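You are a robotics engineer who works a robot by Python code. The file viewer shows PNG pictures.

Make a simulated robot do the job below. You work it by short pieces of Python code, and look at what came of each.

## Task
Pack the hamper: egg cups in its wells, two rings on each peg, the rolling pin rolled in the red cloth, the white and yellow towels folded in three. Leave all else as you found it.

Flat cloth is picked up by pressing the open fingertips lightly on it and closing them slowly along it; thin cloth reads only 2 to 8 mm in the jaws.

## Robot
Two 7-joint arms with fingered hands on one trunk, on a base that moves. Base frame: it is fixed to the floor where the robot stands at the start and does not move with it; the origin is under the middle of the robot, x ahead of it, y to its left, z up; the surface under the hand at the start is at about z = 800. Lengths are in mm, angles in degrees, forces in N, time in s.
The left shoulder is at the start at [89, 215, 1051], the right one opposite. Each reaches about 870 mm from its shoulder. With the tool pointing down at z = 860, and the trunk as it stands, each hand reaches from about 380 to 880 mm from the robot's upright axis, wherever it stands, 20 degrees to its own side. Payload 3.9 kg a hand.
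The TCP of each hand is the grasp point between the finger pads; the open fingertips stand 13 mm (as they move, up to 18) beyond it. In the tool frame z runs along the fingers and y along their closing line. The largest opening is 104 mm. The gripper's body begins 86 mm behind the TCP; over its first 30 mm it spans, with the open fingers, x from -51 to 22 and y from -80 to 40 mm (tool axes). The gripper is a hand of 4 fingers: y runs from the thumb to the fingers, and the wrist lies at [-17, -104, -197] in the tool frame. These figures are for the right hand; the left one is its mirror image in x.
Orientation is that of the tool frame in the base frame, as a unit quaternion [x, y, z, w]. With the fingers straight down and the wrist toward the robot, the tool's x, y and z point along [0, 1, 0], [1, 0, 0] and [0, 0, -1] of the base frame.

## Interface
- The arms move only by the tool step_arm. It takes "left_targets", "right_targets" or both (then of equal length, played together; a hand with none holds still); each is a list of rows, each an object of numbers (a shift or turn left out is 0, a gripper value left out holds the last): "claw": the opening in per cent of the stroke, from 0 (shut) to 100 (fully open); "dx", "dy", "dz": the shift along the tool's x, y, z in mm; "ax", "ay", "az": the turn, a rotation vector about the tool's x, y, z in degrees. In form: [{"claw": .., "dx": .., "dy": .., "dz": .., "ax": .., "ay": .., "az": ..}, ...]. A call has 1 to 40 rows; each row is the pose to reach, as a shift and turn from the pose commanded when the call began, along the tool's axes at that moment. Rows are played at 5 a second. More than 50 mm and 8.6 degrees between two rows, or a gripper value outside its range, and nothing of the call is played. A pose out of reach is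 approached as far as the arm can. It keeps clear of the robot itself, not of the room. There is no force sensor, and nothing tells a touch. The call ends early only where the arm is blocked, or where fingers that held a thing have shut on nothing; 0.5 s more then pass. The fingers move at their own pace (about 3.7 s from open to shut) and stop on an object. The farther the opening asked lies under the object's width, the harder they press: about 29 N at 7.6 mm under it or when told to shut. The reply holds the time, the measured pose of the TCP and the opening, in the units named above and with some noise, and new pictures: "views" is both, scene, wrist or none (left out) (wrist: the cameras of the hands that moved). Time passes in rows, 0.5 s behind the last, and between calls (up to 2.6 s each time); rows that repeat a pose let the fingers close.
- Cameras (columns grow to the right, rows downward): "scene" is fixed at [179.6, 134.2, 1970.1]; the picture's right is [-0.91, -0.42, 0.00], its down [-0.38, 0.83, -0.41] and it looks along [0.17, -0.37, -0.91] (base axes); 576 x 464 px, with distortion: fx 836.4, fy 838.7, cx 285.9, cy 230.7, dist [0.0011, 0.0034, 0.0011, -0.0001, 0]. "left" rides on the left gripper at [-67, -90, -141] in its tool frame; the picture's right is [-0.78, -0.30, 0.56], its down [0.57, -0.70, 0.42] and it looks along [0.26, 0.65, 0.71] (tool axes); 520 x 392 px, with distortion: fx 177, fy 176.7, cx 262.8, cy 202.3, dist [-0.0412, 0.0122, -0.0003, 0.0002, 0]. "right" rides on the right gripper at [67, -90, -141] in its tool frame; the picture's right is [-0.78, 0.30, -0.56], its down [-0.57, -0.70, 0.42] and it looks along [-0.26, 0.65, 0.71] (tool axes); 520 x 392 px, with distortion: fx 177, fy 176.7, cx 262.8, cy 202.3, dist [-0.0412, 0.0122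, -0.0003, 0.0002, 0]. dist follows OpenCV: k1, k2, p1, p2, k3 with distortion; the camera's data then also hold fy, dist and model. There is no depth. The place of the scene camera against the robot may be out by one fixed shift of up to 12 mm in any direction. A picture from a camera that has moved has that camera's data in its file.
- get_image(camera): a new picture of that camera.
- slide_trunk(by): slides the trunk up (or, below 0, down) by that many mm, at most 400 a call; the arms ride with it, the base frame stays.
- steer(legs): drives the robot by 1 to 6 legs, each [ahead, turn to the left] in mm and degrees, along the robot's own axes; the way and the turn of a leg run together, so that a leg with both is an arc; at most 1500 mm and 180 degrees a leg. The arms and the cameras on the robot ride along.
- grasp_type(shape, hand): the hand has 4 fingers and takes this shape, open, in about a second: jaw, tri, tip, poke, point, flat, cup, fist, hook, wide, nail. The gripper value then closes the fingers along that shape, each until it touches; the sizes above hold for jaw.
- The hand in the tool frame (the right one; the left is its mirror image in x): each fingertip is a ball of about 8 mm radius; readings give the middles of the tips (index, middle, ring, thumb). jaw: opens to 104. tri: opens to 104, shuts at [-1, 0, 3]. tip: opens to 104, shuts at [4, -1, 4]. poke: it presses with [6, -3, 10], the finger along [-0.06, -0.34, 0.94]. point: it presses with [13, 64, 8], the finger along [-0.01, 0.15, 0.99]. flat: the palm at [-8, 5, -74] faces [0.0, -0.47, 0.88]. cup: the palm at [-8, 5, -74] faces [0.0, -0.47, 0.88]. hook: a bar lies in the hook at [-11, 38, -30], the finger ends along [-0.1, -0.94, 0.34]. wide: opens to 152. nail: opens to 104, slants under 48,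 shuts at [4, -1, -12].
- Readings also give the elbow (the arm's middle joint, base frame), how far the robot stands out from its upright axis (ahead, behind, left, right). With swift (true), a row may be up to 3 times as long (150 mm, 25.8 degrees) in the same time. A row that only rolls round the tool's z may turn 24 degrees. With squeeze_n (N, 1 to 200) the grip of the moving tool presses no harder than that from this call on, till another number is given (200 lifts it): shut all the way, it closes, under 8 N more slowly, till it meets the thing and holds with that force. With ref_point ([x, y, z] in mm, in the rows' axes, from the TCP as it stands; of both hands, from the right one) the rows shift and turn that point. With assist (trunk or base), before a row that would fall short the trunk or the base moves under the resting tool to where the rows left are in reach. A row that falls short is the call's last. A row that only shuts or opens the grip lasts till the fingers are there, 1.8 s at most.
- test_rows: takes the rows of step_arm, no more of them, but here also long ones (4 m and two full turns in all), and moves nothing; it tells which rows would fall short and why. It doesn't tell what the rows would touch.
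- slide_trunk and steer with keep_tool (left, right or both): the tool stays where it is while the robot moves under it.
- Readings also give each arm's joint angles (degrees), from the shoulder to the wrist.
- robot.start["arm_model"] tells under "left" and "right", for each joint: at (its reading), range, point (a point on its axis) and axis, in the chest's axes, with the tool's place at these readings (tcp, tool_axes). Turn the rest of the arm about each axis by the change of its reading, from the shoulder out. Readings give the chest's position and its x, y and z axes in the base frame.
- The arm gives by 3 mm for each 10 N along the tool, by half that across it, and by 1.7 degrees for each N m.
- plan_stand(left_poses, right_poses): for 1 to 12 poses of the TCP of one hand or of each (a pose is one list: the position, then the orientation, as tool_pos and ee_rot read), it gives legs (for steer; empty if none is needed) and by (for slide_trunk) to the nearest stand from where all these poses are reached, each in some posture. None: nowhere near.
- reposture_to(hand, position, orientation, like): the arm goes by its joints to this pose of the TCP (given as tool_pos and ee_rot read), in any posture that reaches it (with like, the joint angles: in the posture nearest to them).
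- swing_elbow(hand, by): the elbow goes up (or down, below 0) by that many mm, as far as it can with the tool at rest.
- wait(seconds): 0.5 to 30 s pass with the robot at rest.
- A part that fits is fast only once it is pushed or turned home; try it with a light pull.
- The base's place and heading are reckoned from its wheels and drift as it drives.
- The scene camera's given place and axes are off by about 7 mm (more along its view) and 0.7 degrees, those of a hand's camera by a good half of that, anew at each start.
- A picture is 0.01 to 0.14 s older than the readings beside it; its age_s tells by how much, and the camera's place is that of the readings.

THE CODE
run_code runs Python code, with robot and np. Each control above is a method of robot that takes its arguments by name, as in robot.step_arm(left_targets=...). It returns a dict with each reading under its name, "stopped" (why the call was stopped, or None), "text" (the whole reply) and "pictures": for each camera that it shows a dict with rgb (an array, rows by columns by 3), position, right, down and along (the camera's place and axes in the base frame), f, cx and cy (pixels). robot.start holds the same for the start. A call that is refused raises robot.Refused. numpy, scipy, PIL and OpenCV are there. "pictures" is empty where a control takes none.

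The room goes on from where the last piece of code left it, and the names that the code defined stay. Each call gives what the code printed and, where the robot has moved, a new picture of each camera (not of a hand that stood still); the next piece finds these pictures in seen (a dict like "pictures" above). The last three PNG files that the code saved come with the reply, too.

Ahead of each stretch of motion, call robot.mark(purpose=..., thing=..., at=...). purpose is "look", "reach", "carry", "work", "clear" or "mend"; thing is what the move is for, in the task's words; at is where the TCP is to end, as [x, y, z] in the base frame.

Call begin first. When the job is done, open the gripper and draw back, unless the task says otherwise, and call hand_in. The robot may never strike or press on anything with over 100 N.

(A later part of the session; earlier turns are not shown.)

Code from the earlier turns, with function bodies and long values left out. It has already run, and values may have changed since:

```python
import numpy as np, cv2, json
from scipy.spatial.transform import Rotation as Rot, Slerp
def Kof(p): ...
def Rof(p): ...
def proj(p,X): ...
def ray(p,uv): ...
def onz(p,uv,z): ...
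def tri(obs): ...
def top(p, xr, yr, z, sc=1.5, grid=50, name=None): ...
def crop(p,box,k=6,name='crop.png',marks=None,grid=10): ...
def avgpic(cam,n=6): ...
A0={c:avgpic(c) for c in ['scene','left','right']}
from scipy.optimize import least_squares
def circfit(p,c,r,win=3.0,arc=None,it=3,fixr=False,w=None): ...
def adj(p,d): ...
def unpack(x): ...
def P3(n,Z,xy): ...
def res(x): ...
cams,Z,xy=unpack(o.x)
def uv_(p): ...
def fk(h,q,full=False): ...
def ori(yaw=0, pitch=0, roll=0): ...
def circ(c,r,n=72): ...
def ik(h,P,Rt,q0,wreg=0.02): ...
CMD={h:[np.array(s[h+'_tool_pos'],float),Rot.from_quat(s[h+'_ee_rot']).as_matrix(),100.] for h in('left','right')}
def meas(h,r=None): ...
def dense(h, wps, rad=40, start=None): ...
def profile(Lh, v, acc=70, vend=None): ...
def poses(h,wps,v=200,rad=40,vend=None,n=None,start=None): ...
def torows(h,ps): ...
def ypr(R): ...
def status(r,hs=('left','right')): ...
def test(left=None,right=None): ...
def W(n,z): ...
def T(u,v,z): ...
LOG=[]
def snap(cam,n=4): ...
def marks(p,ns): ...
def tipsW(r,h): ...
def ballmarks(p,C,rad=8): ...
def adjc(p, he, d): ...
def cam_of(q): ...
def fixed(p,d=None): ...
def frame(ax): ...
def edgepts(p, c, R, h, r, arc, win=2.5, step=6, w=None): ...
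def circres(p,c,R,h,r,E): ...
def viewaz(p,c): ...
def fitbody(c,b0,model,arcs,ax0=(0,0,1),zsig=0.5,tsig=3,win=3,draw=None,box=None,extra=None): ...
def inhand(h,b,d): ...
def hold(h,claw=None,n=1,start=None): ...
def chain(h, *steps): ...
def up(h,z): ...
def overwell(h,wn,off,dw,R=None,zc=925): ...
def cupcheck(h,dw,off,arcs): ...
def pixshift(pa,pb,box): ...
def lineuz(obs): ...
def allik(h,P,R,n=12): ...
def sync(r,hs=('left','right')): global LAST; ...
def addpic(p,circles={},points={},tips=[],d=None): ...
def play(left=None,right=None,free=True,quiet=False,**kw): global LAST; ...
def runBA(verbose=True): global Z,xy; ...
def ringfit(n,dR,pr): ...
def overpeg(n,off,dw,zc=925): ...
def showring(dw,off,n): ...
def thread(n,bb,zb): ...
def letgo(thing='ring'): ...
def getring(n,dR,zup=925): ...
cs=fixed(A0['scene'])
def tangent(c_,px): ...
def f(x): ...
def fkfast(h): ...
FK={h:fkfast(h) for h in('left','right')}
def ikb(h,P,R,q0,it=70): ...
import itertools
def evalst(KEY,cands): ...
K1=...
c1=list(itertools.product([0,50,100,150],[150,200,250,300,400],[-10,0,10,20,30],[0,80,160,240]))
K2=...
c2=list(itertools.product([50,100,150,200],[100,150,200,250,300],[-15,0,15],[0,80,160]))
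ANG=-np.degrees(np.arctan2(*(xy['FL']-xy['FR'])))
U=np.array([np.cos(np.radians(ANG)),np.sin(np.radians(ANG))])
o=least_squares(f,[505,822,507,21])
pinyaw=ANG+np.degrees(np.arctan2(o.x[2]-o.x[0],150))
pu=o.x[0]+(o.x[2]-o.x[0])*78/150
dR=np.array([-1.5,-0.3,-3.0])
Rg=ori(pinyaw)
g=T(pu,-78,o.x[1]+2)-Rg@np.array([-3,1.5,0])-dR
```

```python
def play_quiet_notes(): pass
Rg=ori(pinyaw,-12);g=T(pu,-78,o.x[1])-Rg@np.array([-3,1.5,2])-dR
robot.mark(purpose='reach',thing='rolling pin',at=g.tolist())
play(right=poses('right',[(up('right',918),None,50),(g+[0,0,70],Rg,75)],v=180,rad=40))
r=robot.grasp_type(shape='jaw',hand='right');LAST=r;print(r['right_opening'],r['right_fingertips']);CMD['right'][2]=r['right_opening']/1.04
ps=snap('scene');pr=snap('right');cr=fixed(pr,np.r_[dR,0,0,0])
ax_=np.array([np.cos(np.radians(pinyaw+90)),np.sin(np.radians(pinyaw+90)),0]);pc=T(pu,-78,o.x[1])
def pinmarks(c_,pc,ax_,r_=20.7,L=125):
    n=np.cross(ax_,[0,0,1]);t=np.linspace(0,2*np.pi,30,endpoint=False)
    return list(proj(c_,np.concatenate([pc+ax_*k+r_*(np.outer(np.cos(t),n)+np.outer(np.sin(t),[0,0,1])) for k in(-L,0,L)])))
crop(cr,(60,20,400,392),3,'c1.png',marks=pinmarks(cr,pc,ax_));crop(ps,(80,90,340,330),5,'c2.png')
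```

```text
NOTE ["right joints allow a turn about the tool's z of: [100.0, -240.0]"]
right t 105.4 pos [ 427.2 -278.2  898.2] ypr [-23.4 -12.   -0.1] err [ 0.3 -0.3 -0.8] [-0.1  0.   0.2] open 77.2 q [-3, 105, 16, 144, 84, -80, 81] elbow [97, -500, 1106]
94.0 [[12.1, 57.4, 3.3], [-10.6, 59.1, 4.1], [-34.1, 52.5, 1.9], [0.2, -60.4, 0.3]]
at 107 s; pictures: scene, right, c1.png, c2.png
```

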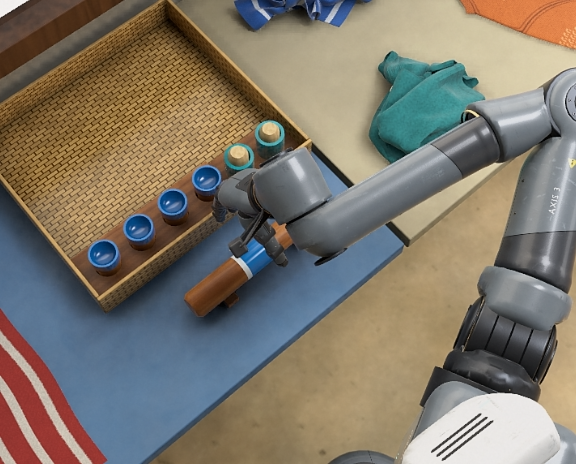

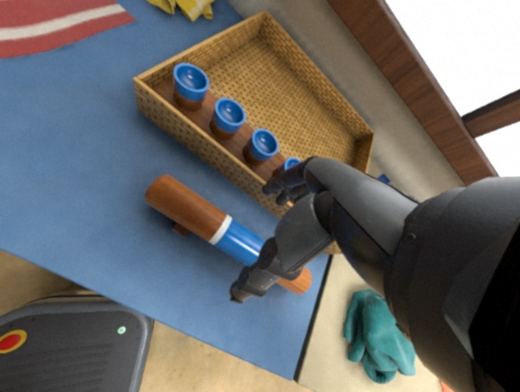

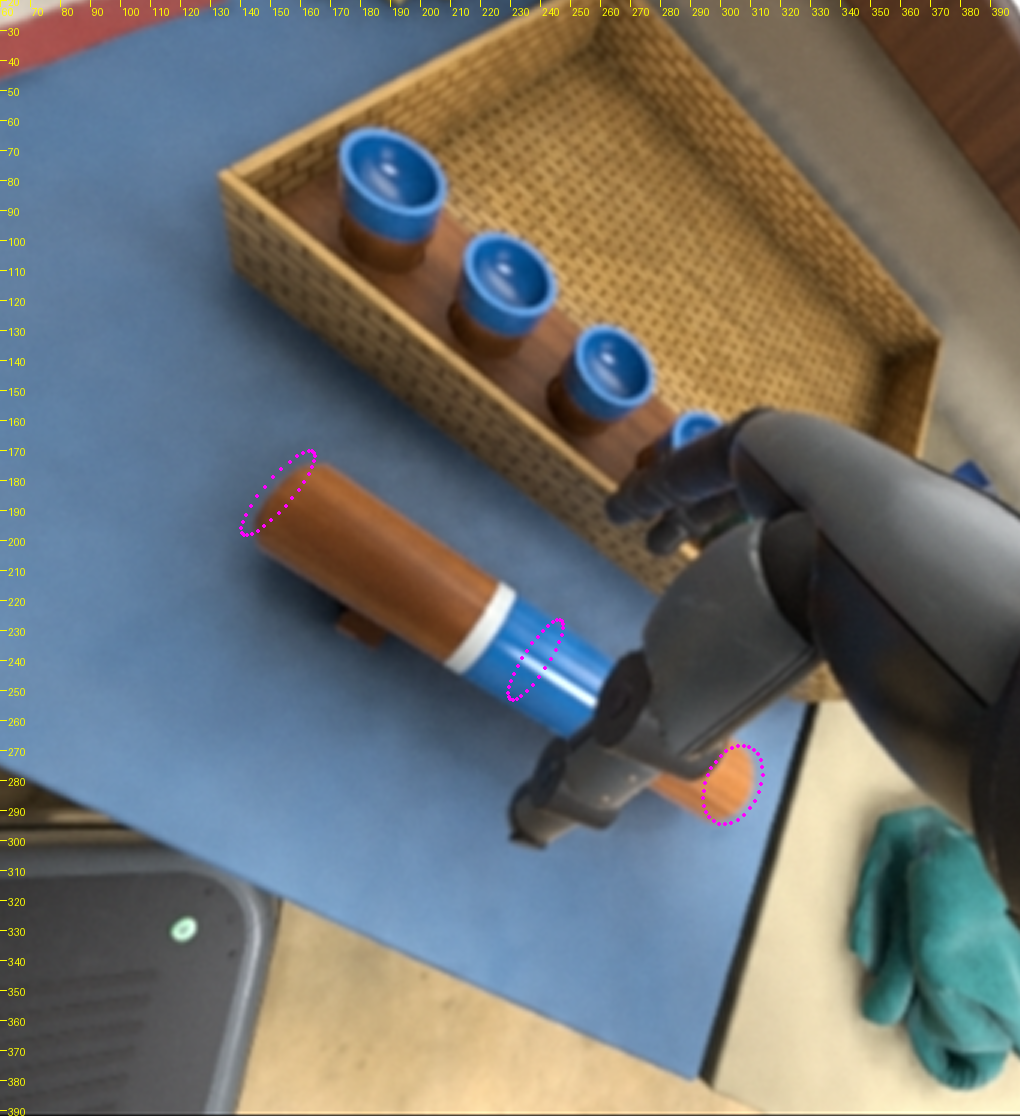

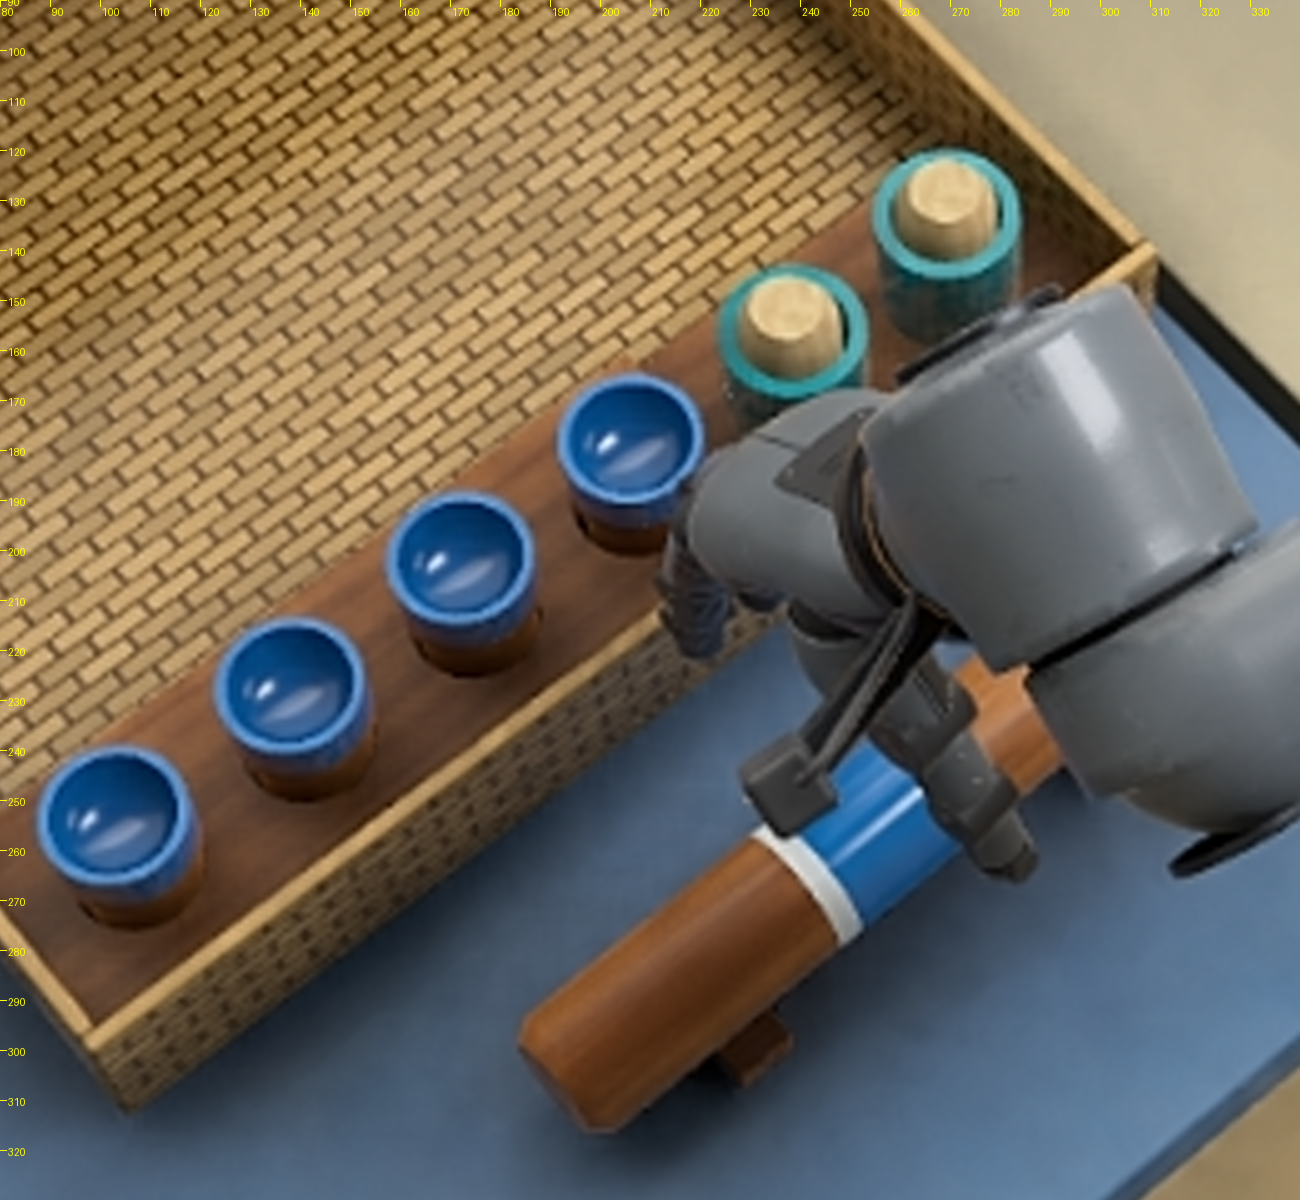

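```python
import builtins
_print=print
CMD['right'][2]=70
P_=chain('right',('go',[(g+[0,0,35],None,68),(g+[0,0,0],None,64)],dict(v=70,vend=50)),('claw',64),('claw',0))
test(right=P_)
r=play(right=P_,squeeze_n=20,free=False);print(r['right_fingertips'])
pr=snap('right');cr=fixed(pr,np.r_[dR,0,0,0]);crop(cr,(60,60,400,392),3,'c1.png',marks=pinmarks(cr,pc,ax_))
```

```text
every row is in reach
right fingertips at the last pose, as now bent (base frame): [[484.0, -290.0, 814.0], [475.0, -311.0, 813.0], [467.0, -334.0, 815.0], [372.0, -254.0, 841.0]]
NOTE ["right joints allow a turn about the tool's z of: [90.0, -140.0]"]
right t 110.4 pos [ 427.  -278.3  828.5] ypr [-23.7 -12.2  -0.2] err [ 0.1 -0.4 -0.5] [-0.1  0.3 -0.1] open 32.0 q [-27, 113, 23, 144, 73, -66, 88] elbow [105, -488, 1135]
[[8.4, 20.1, 4.3], [-11.4, 20.5, 3.8], [-30.9, 19.6, 0.6], [-0.6, -30.7, 3.3]]
at 110 s; pictures: scene, right, c1.png
```

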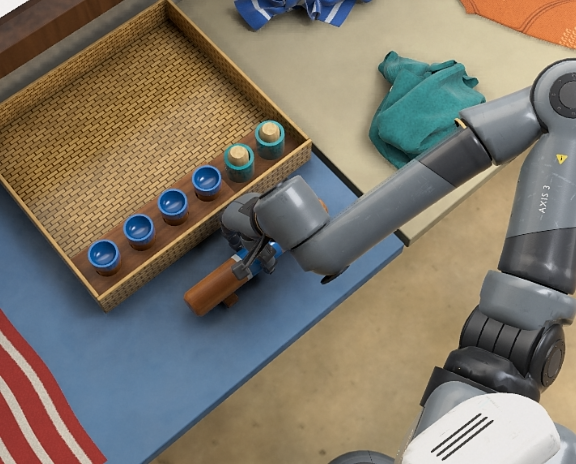

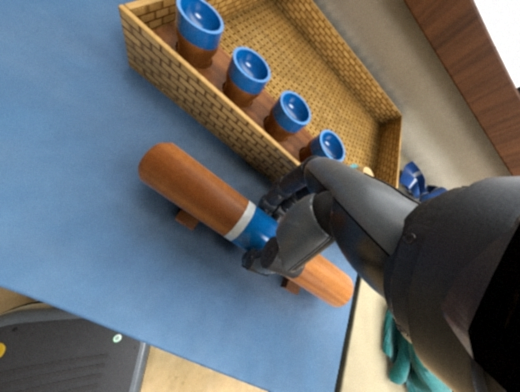

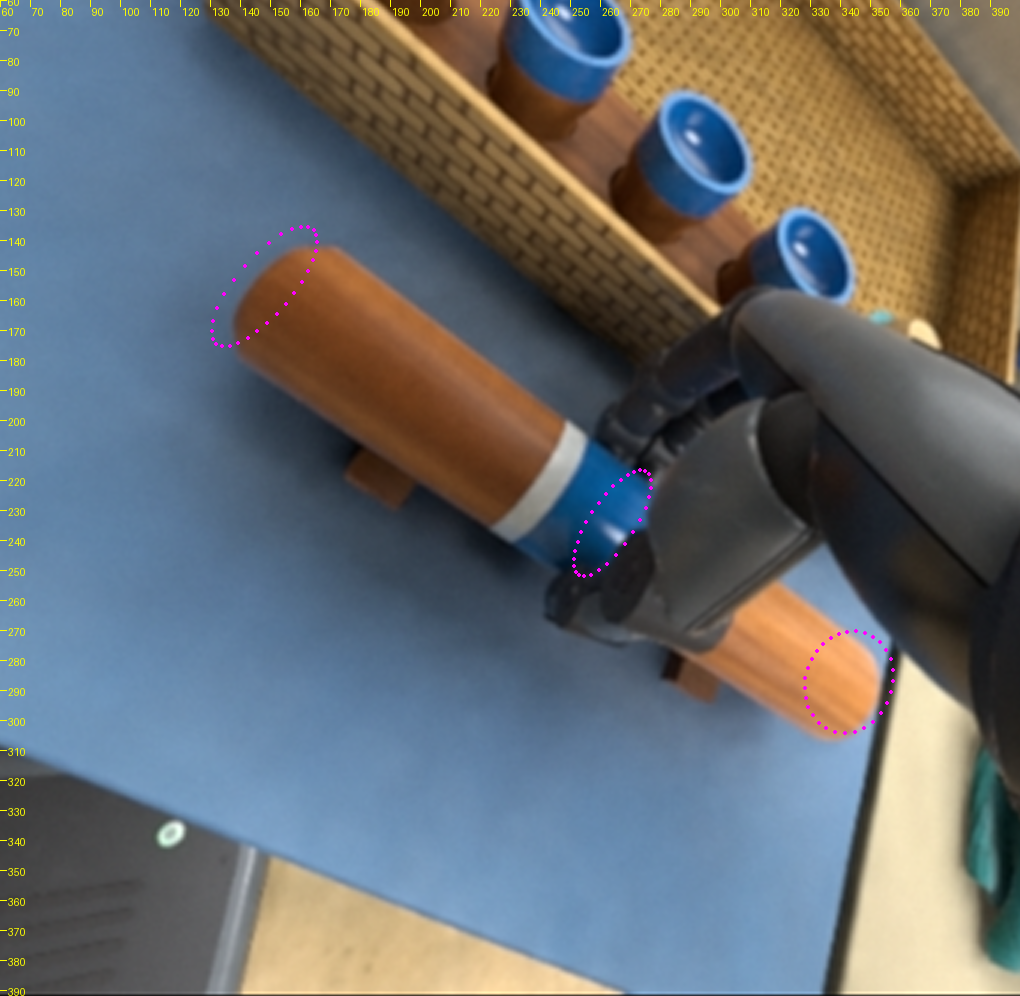

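```python
robot.mark(purpose='carry',thing='rolling pin',at=T(545,405,818).tolist())
r=robot.slide_trunk(by=190);sync(r);print(r['text'])
pr2=snap('right');ps=snap('scene');print(pixshift(pr,pr2,(215,195,262,245)))
crop(ps,(80,90,400,400),3,'c2.png');crop(pr2,(60,60,400,392),3,'c1.png')
```

```text
left t 113.8 pos [ 641.1  309.9 1249. ] ypr [-35.1   0.1  -0.1] err [0. 0. 0.] [0. 0. 0.] open 63.2 q [70, 70, -30, 84, 93, -88, -5] elbow [273, 443, 1256]
right t 113.8 pos [ 427.1 -278.8 1017.4] ypr [-23.7 -12.2  -0.1] err [0. 0. 0.] [0. 0. 0.] open 18.3 q [-33, 113, 29, 144, 73, -67, 88] elbow [104, -489, 1321]
time_s: 113.8
left_tool_pos: [641.1, 309.9, 1249.0]
left_ee_rot: [0.887, 0.461, 0.0, 0.001]
left_opening: 63.2
left_shape: tri
left_fingertips: [[-8.8, 40.4, 3.2], [11.0, 40.2, 3.7], [30.0, -6.2, -54.0], [-0.2, -41.2, 2.9]]
left_joint angles: [70.5, 70.4, -29.9, 84.3, 92.7, -87.5, -4.8]
left_elbow: [273.1, 442.9, 1256.1]
right_tool_pos: [427.1, -278.8, 1017.4]
right_ee_rot: [0.833, 0.544, -0.059, -0.088]
right_opening: 18.3
right_shape: jaw
right_fingertips: [[7.8, 11.1, 2.2], [-11.4, 7.3, 1.1], [-31.0, 14.1, -1.2], [-0.6, -17.5, 0.5]]
right_joint angles: [-33.1, 112.7, 28.9, 143.9, 72.6, -66.6, 88.2]
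right_elbow: [103.9, -489.0, 1321.2]
trunk travel left (down, up): [-666.0, 274.0]
robot x, y, heading: [-1.2, -3.2, 0.1]
stands out: [710.0, 240.0, 520.0, 570.0]
chest position: [0.4, -0.0, 1213.1]
chest axes: [[1.0, 0.0, -0.0006], [0.0, 1.0, 0.0001], [0.0006, -0.0001, 1.0]]
(array([ 8., -8.]), 0.2693747878074646)
at 114 s; pictures: scene, right, left, c2.png, c1.png
```

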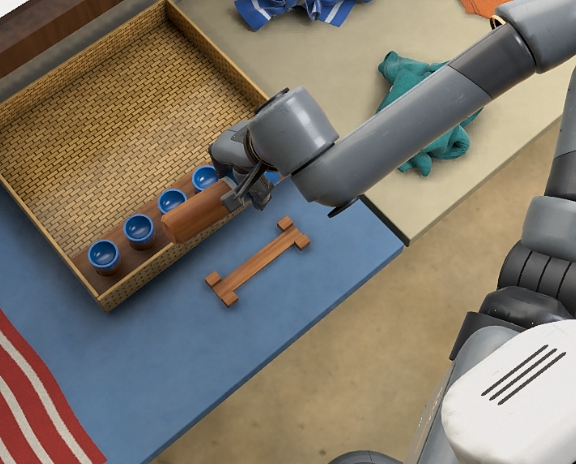

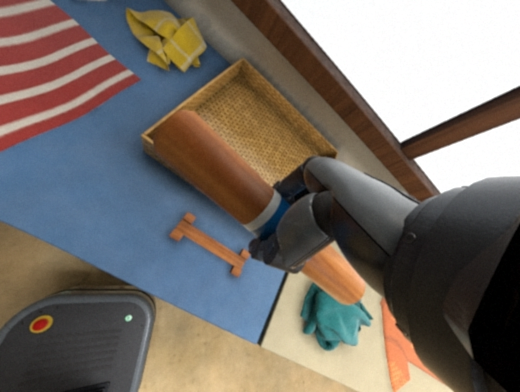

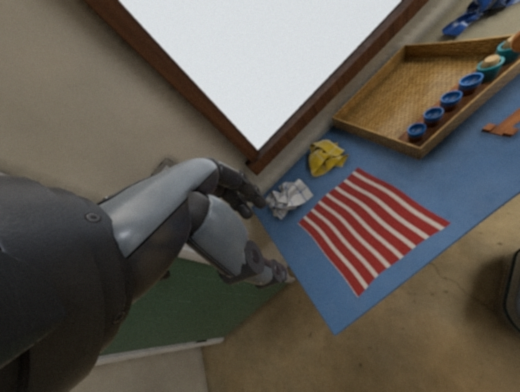

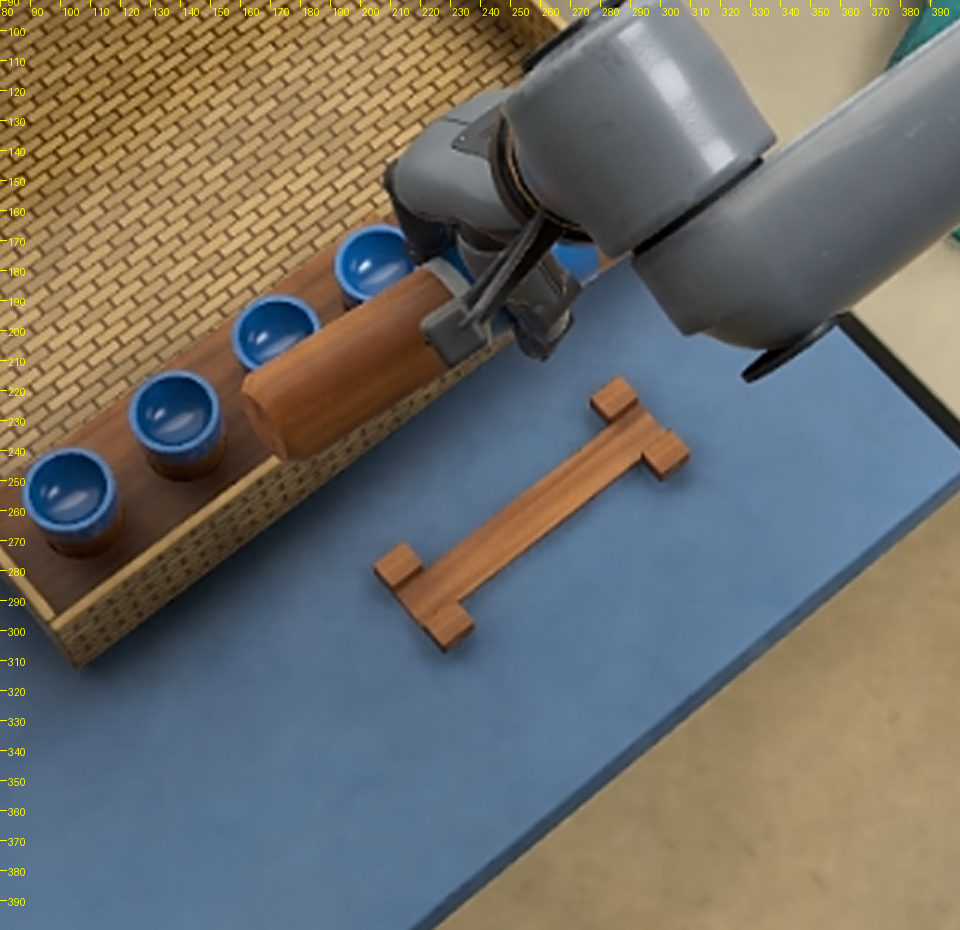

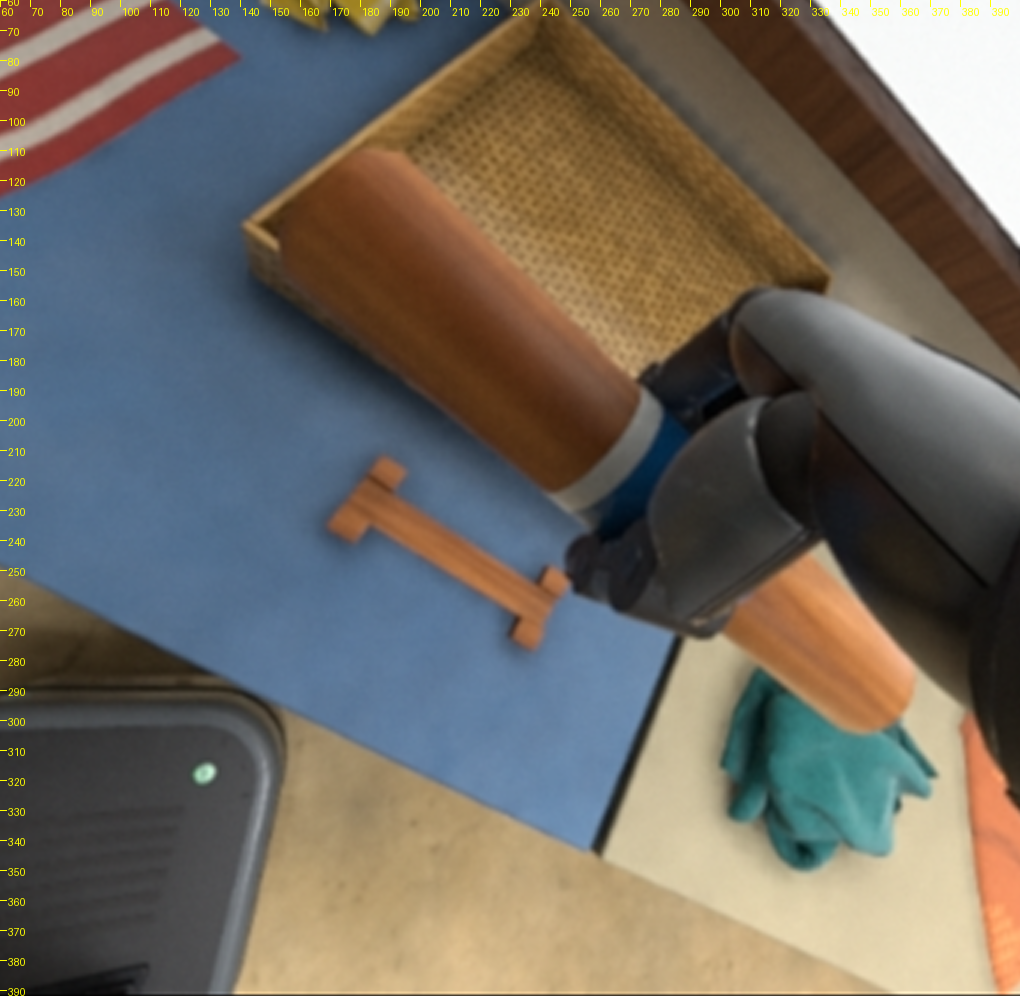

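```python
cr=fixed(pr2,np.r_[dR,0,0,0]);cs2=fixed(ps);p,R=meas('right');p=p+dR
def c1px(x,y): return (60+x/3,60+y/3)
def c2px(x,y): return (80+x/3,90+y/3)
sil=[(cr,c1px(420,168)),(cr,c1px(630,378)),(cr,c1px(300,297)),(cr,c1px(545,485)),(cr,c1px(810,553)),(cr,c1px(900,645)),(cr,c1px(735,645)),(cr,c1px(830,718)),(cs2,c2px(275,361)),(cs2,c2px(400,280)),(cs2,c2px(310,451)),(cs2,c2px(420,381))]
def pinaxis(x): 
    a=np.array([0,x[0],x[1]]);d_=np.array([1,x[2],x[3]]);return a,d_/np.linalg.norm(d_)
def f(x):
    a,d_=pinaxis(x);a=p+R@a;d_=R@d_;o_=[]
    for c_,px in sil:
        p_,r_=tangent(c_,px);n=np.cross(r_,d_);n/=np.linalg.norm(n);o_.append(abs((p_-a)@n)-20.7)
    return o_
o=least_squares(f,[0,-25,0,0]);print(o.x.round(3),np.round(o.fun,1));a,d_=pinaxis(o.x)
crop(cr,(100,80,400,330),4,'c1.png',marks=pinmarks(cr,p+R@(a-3*d_),R@d_,L=122))
PIN_T=(a-3*d_,d_)
```

```text
[  6.882 -20.062   0.028  -0.129] [-0.4 -0.8  3.   0.   0.3 -0.1  1.1 -0.2 -0.8  0.6 -2.5 -2.6]
at 114 s; pictures: c1.png
```

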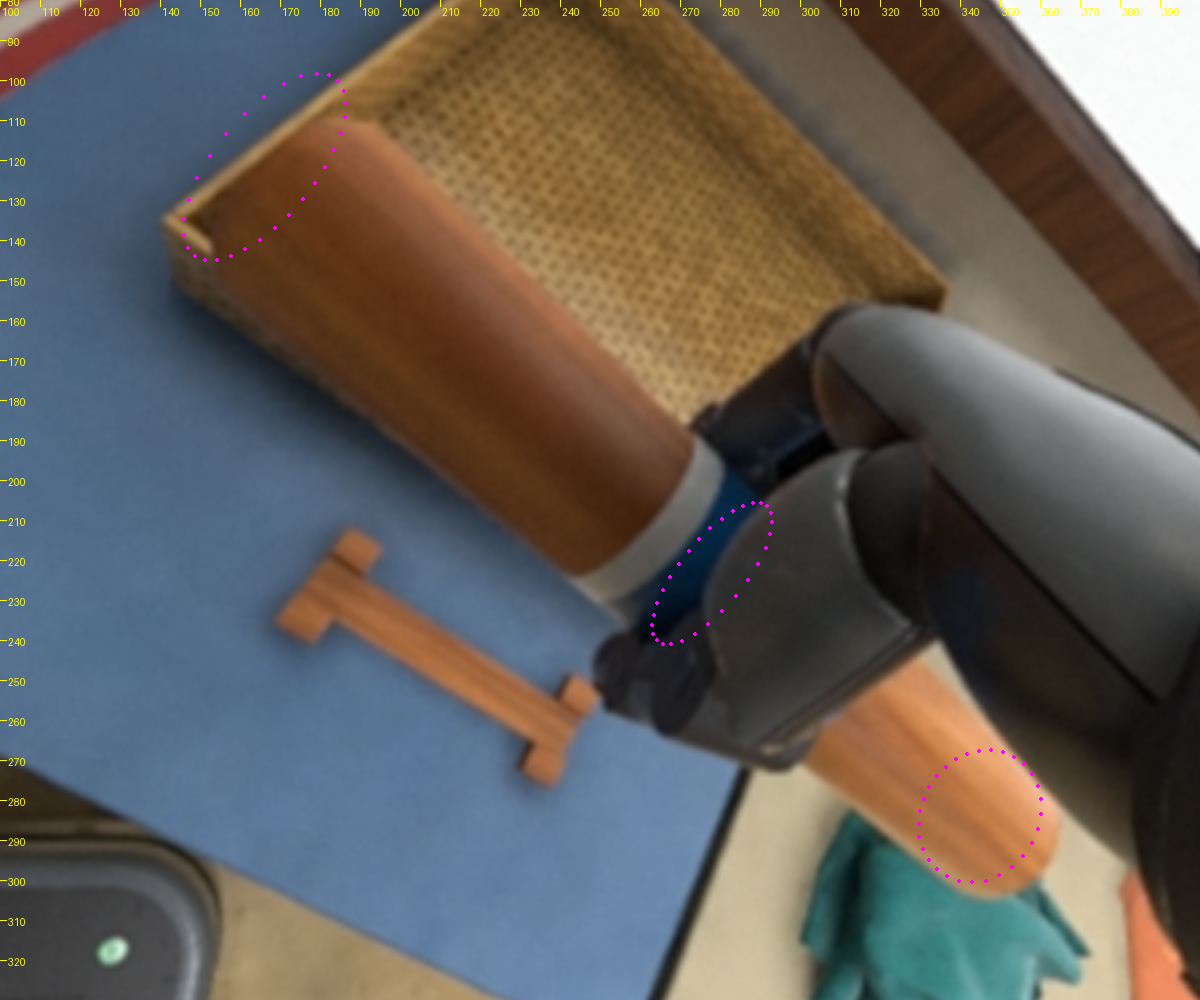

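```python
LM={n:np.r_[uv_(P3(n,Z,xy)),P3(n,Z,xy)[2]] for n in['FLt','FLb','FRt','FRb','BLt','BRt','TC','TL','red0','red1','k1','k2','k3','p1','p2']}
for n in LM: print(n,LM[n].round(1))
robot.mark(purpose='carry',thing='rolling pin',at=T(545,405,818).tolist())
r=robot.steer(legs=[[60,26],[80,0],[60,-21]]);sync(r);print(r['text'])
ps=snap('scene');pl=snap('left');pr=snap('right');print(ps['position'],ps['along'])
```

```text
FLt [586.1 141.  848.9]
FLb [586.1 141.  794.3]
FRt [ 586.1 -258.5  848.9]
FRb [ 586.1 -258.5  794.3]
BLt [953.9 141.1 848.9]
BRt [ 954.  -258.1  848.9]
TC [ 381.3 -269.4  794.3]
TL [381.2 680.1 794.3]
red0 [413.  263.4 795.8]
red1 [717.8 255.4 795.8]
k1 [632.8  96.4 866.5]
k2 [632.7  34.2 866.5]
k3 [633.1 -27.9 866.5]
p1 [ 633.3 -151.4  872.4]
p2 [ 633.4 -213.4  872.4]
left t 117.9 pos [ 795.8  432.7 1249.5] ypr [-29.9  -0.1   0.2] err [0. 0. 0.] [0. 0. 0.] open 63.2 q [71, 70, -30, 84, 93, -88, -5] elbow [418, 529, 1256]
right t 117.9 pos [ 638.6 -173.5 1018.5] ypr [-18.2 -11.9  -0. ] err [0. 0. 0.] [0. 0. 0.] open 17.6 q [-33, 112, 29, 144, 72, -67, 88] elbow [335, -415, 1320]
time_s: 117.9
left_tool_pos: [795.8, 432.7, 1249.5]
left_ee_rot: [0.866, 0.501, 0.001, -0.002]
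left_opening: 63.2
left_shape: tri
left_fingertips: [[-8.8, 40.4, 3.2], [11.0, 40.2, 3.7], [30.0, -6.2, -54.0], [-0.2, -41.2, 2.9]]
left_joint angles: [70.7, 70.2, -29.9, 84.1, 92.6, -87.8, -5.0]
left_elbow: [418.0, 529.0, 1256.0]
right_tool_pos: [638.6, -173.5, 1018.5]
right_ee_rot: [0.806, 0.583, -0.061, -0.084]
right_opening: 17.6
right_shape: jaw
right_fingertips: [[7.8, 11.1, 2.2], [-11.9, 5.3, 0.5], [-29.6, 11.2, -0.7], [0.2, -16.8, 1.5]]
right_joint angles: [-32.8, 112.4, 28.8, 144.1, 72.3, -66.8, 88.4]
right_elbow: [335.0, -414.9, 1320.0]
trunk travel left (down, up): [-666.0, 274.0]
robot x, y, heading: [185.3, 62.0, 5.5]
stands out: [710.0, 240.0, 520.0, 570.0]
chest position: [187.6, 63.7, 1213.0]
chest axes: [[0.9956, 0.0937, -0.0005], [-0.0937, 0.9956, -0.0002], [0.0005, 0.0002, 1.0]]
[ 179.6  134.2 1970.1] [ 0.1709 -0.3745 -0.9114]
at 118 s; pictures: scene, right, left
```

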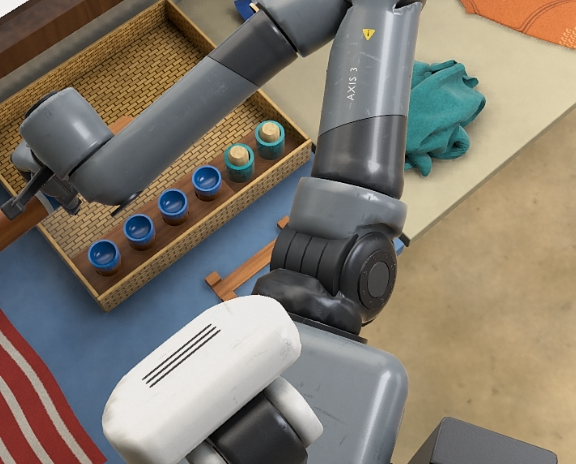

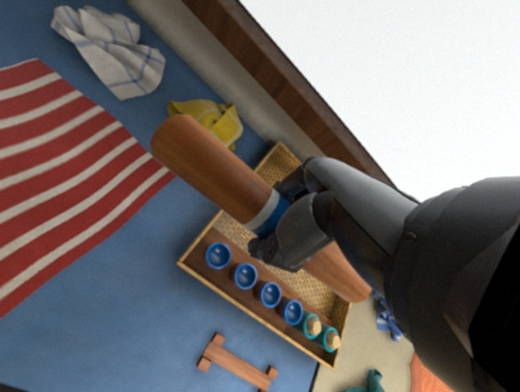

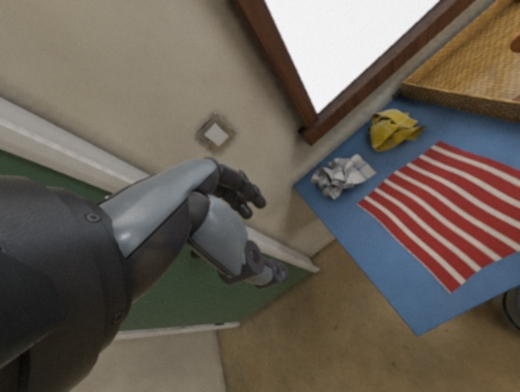

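```python
FRM=dict(O=np.zeros(2),ang=ANG)
DT={'left':np.array([0.5,0.5,0.5]),'right':np.array([-2.,0.,-2.0])}   # true minus told, table axes
def Rz(a): return Rot.from_euler('z',a,degrees=True).as_matrix()
def totab(X,h=None): return (np.array(X,float)-np.r_[FRM['O'],0])@Rz(FRM['ang'])+(DT[h] if h else 0)
def totold(X,h=None): return (np.array(X,float)-(DT[h] if h else 0))@Rz(FRM['ang']).T+np.r_[FRM['O'],0]
FRM0=dict(O=np.zeros(2),ang=ANG)
def tcam(p,d=None,frm=None,dt=None):
    c=fixed(p,d);frm=frm or p.get('frm') or FRM
    if p['cam']=='scene': frm=FRM0
    R=Rz(frm['ang']);c['position']=(c['position']-np.r_[frm['O'],0])@R
    if p['cam']!='scene' and d is None: c['position']=c['position']+(DT[p['cam']] if dt is None else dt)
    for k in('right','down','along'): c[k]=c[k]@R
    return c
for p_ in LOG[:-3]: p_['frm']=FRM0
for p_ in A0.values(): p_['frm']=FRM0
LM['red2']=np.array([720.5,556.8,795.8]);LM['red3']=np.array([415,566.2,795.8])
def lmm(c_): return list(proj(c_,np.array(list(LM.values()))))
crop(tcam(pr),(0,0,400,392),4,'c1.png',marks=lmm(tcam(pr)));crop(tcam(pl),(270,40,520,350),5,'c2.png',marks=lmm(tcam(pl)))
```

```text
at 118 s; pictures: c1.png, c2.png
```

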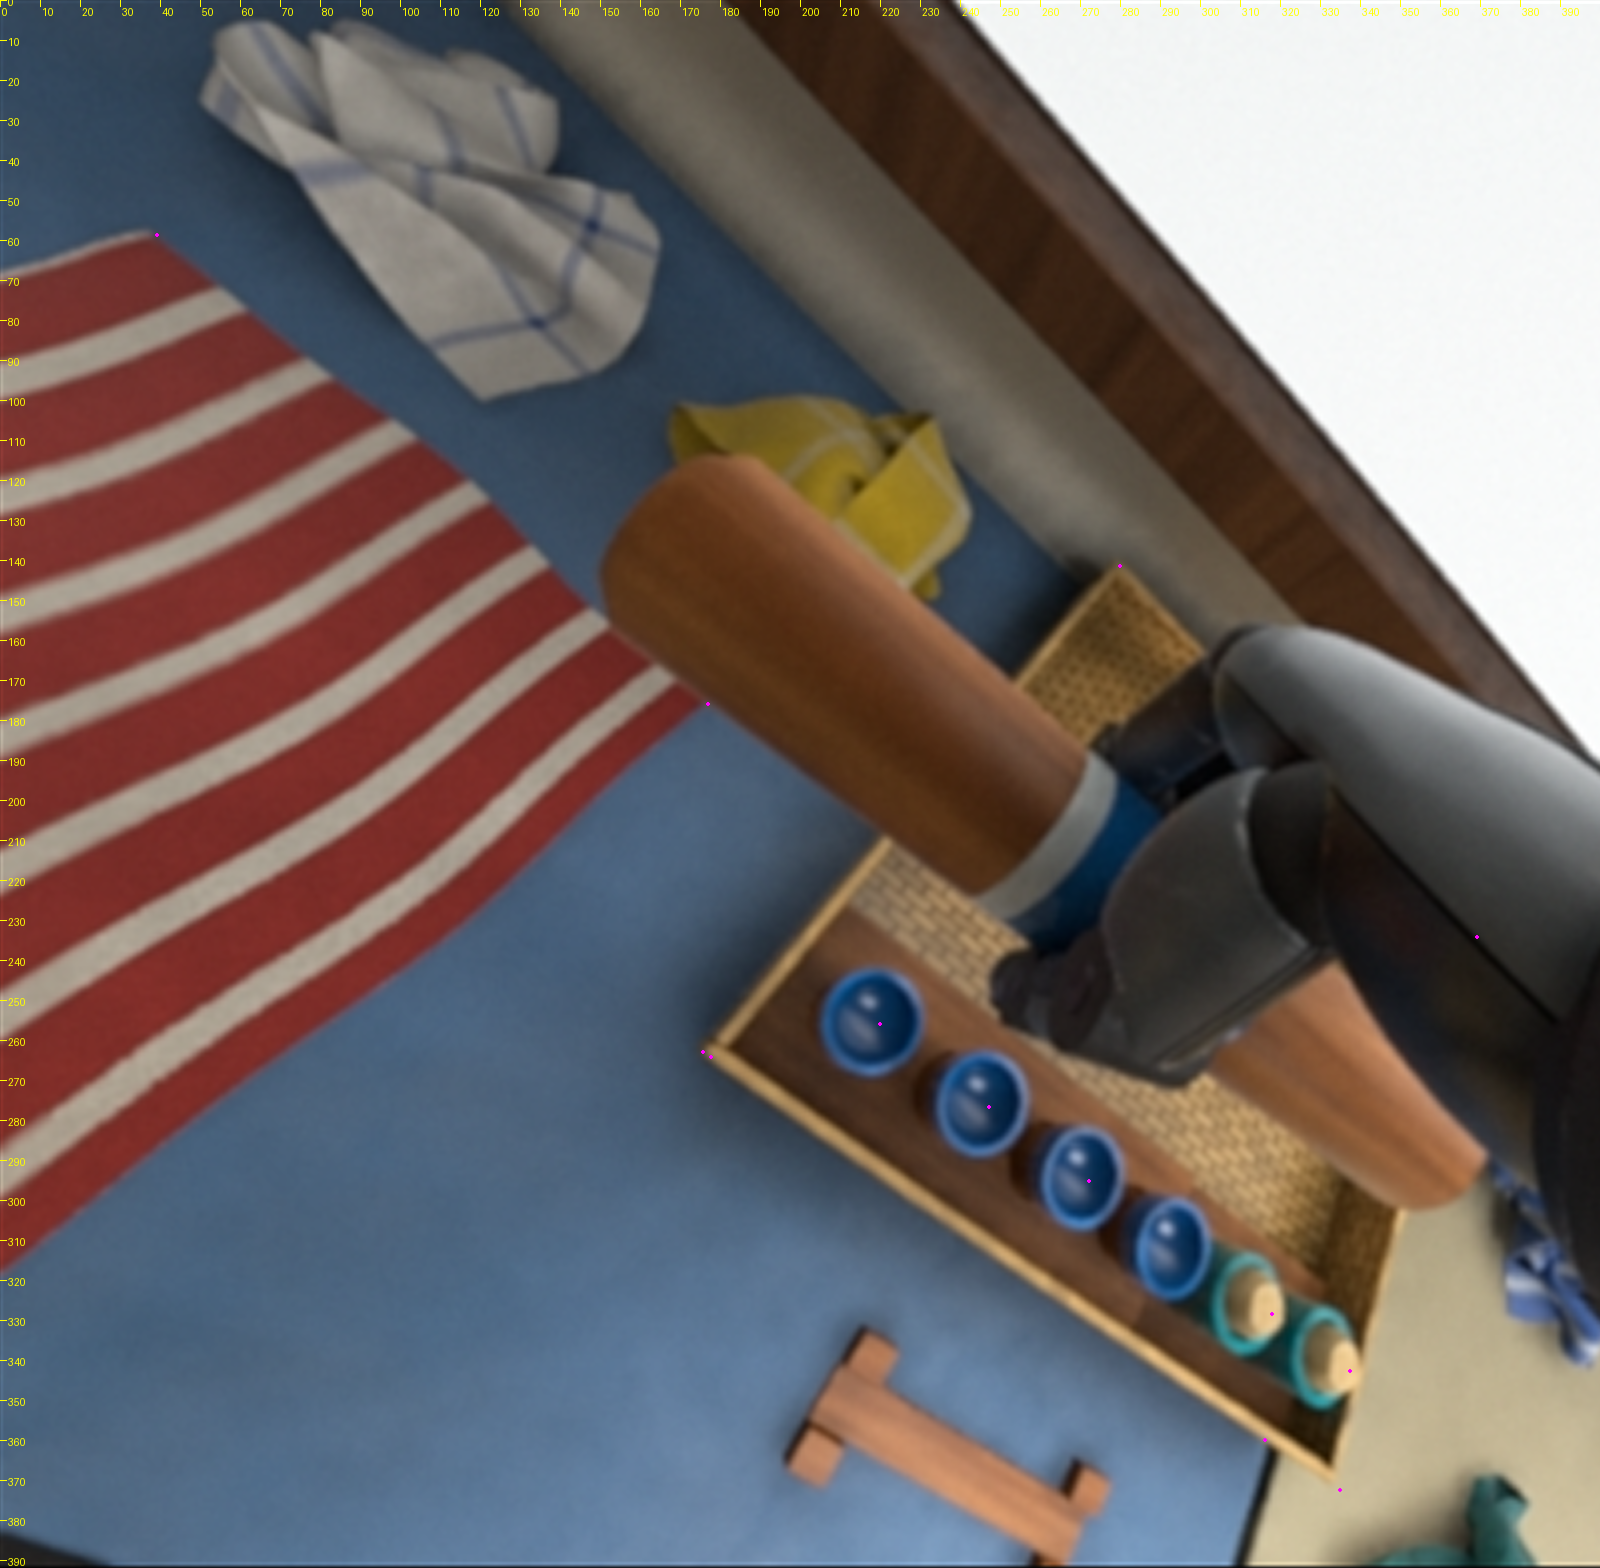

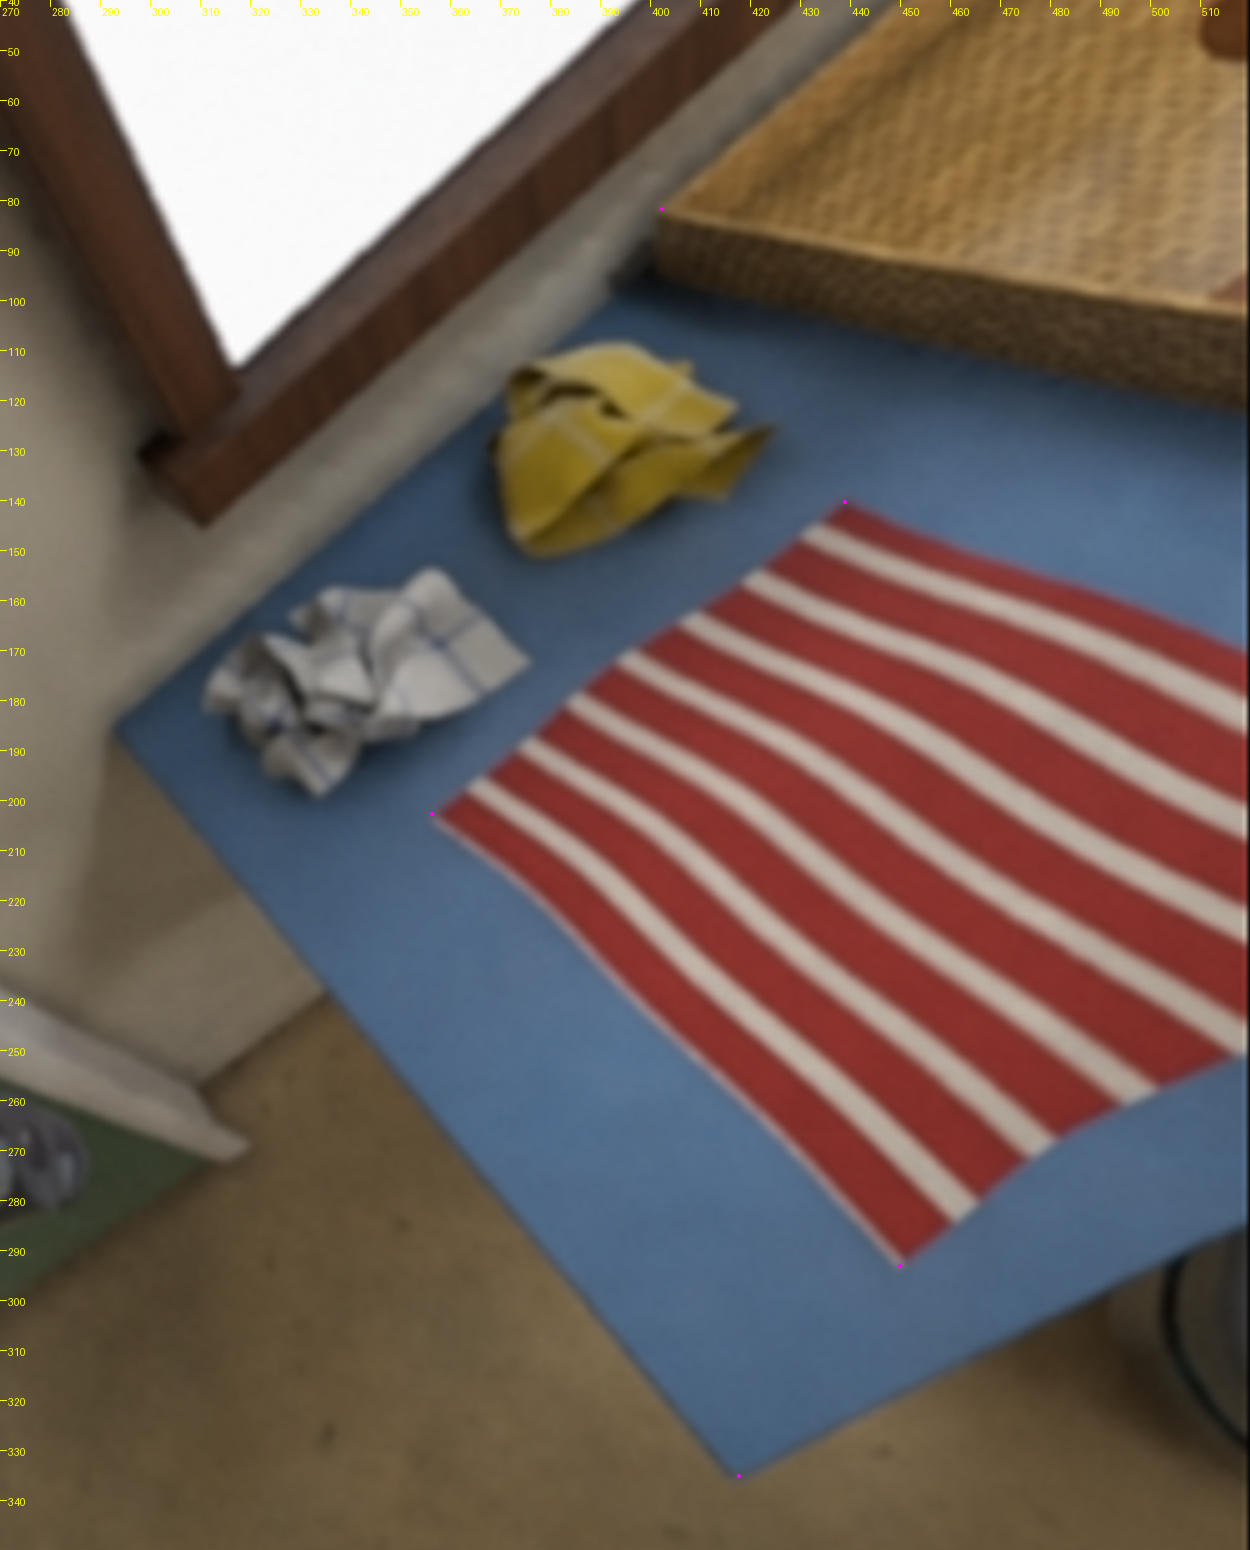

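```python
def wp(h,u,v,z,yaw=None,pitch=0,roll=0,claw=None):
    return (totold([u,v,z],h),None if yaw is None else ori(yaw+FRM['ang'],pitch,roll),claw)
def here(h,r=None):
    p,R=meas(h,r);return totab(p,h),Rz(FRM['ang']).T@R
def cmdtab(h): return totab(CMD[h][0],h)
def status(r,hs=('left','right')):
    for h in hs:
        p,R=meas(h,r);pt,Rt=here(h,r);print(h,'t',r['time_s'],'uvz',pt.round(1),'ypr',ypr(Rt).round(1),'err',((p-CMD[h][0])@Rz(FRM['ang'])).round(1),'rot',np.degrees(Rot.from_matrix(R@CMD[h][1].T).magnitude()).round(1),'open',r[h+'_opening'],'q',np.round(r[h+'_joint angles']).astype(int).tolist(),'elbow',totab(r[h+'_elbow']).round().astype(int).tolist())
    if r['stopped']: print('STOPPED',r['stopped'])
def both(L,R,**kw):
    a=poses('left',L,**kw);b=poses('right',R,**kw);n=max(len(a),len(b))
    return dict(left=poses('left',L,n=n,**kw),right=poses('right',R,n=n,**kw))
DT['right']=np.array([-1.,-1.5,-2.0])
B=both([wp('left',500,720,1080,-40),wp('left',470,690,930,-60,claw=62)],[wp('right',560,330,960,3,-4),wp('right',533,415,900,1.6,0,-4),wp('right',533,415,850)],v=200,rad=60,vend=80)
test(**B)
```

```text
right hand would fall short: row 6, 7, 8, 9, 10, 11, 12 (row 6: joint 1, 2 at its end (1 is at the shoulder); short by 41.0 mm and 1.0 degrees; another posture of the arm reaches the last pose; with assist the robot looks for a place from which the rows are in reach)
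left fingertips at the last pose, as now bent (base frame): [[708.0, 389.0, 926.0], [729.0, 391.0, 926.0], [744.0, 439.0, 984.0], [711.0, 470.0, 927.0]]
right fingertips at the last pose, as now bent (base frame): [[672.0, 158.0, 849.0], [660.0, 143.0, 854.0], [657.0, 123.0, 856.0], [643.0, 162.0, 852.0]]
at 118 s; pictures: scene
```

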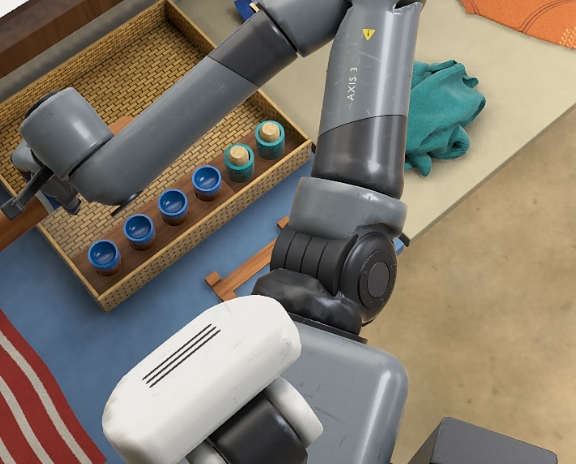

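```python
def chestpose(r=None):
    r=r or LAST;return np.array(r['chest position']),np.array(r['chest axes']).T
def ikw(h,w,q0=None):
    cp,cR=chestpose();q0=LAST[h+'_joint angles'] if q0 is None else q0
    q,m=ikb(h,(cR.T@(w[0]-cp))[None],(cR.T@w[1])[None],q0);el=totab(cp+cR@FK[h](np.radians(q))[2][0,3]);return q[0].round(),m[0].round(),el.round()
cp,cR=chestpose();print(np.abs(cp+cR@fk('right',LAST['right_joint angles'])[0]-meas('right')[0]).max(),np.abs(cp+cR.T@fk('right',LAST['right_joint angles'])[0]-meas('right')[0]).max())
for via in [[wp('right',700,300,980,5,-6)],[wp('right',660,150,930,5,-10),wp('right',640,350,920,3,-4)],[wp('right',720,330,1020,15,-12)]]:
    print(test(right=poses('right',via+[wp('right',533,415,900,1.6,0,-4),wp('right',533,415,850)],v=200,rad=60))['text'][:0])
print(ikw('right',wp('right',533,415,850,1.6,0,-4),(56,60,-50,100,52,-70,50)))
```

```text
0.5910424235030405 80.05378777340758
right hand would fall short: row 5, 6, 7, 8, 9, 10, 11, 12, 13, 14 (row 5: joint 1, 2 at its end (1 is at the shoulder); short by 6.0 mm and 0.0 degrees; another posture of the arm reaches the last pose; with assist the robot looks for a place from which the rows are in reach)
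right fingertips at the last pose, as now bent (base frame): [[672.0, 158.0, 849.0], [660.0, 143.0, 854.0], [657.0, 123.0, 856.0], [643.0, 162.0, 852.0]]

right hand would fall short: row 6, 7, 8, 9, 10, 11, 12, 13, 14 (row 6: joint 1, 2 at its end (1 is at the shoulder); short by 34.0 mm and 1.0 degrees; another posture of the arm reaches the last pose; with assist the robot looks for a place from which the rows are in reach)
right fingertips at the last pose, as now bent (base frame): [[672.0, 158.0, 849.0], [660.0, 143.0, 854.0], [657.0, 123.0, 856.0], [643.0, 162.0, 852.0]]

right hand would fall short: row 6, 7, 8, 9, 10, 11, 12, 13, 14, 15 (row 6: joint 1, 2 at its end (1 is at the shoulder); short by 33.0 mm and 1.0 degrees; another posture of the arm reaches the last pose; with assist the robot looks for a place from which the rows are in reach)
right fingertips at the last pose, as now bent (base frame): [[672.0, 158.0, 849.0], [660.0, 143.0, 854.0], [657.0, 123.0, 856.0], [643.0, 162.0, 852.0]]

(array([  55.,   19.,  -81.,  102.,   25., -108.,  117.]), np.float64(7.0), array([ 552.,   83., 1060.]))
at 118 s; pictures: scene
```

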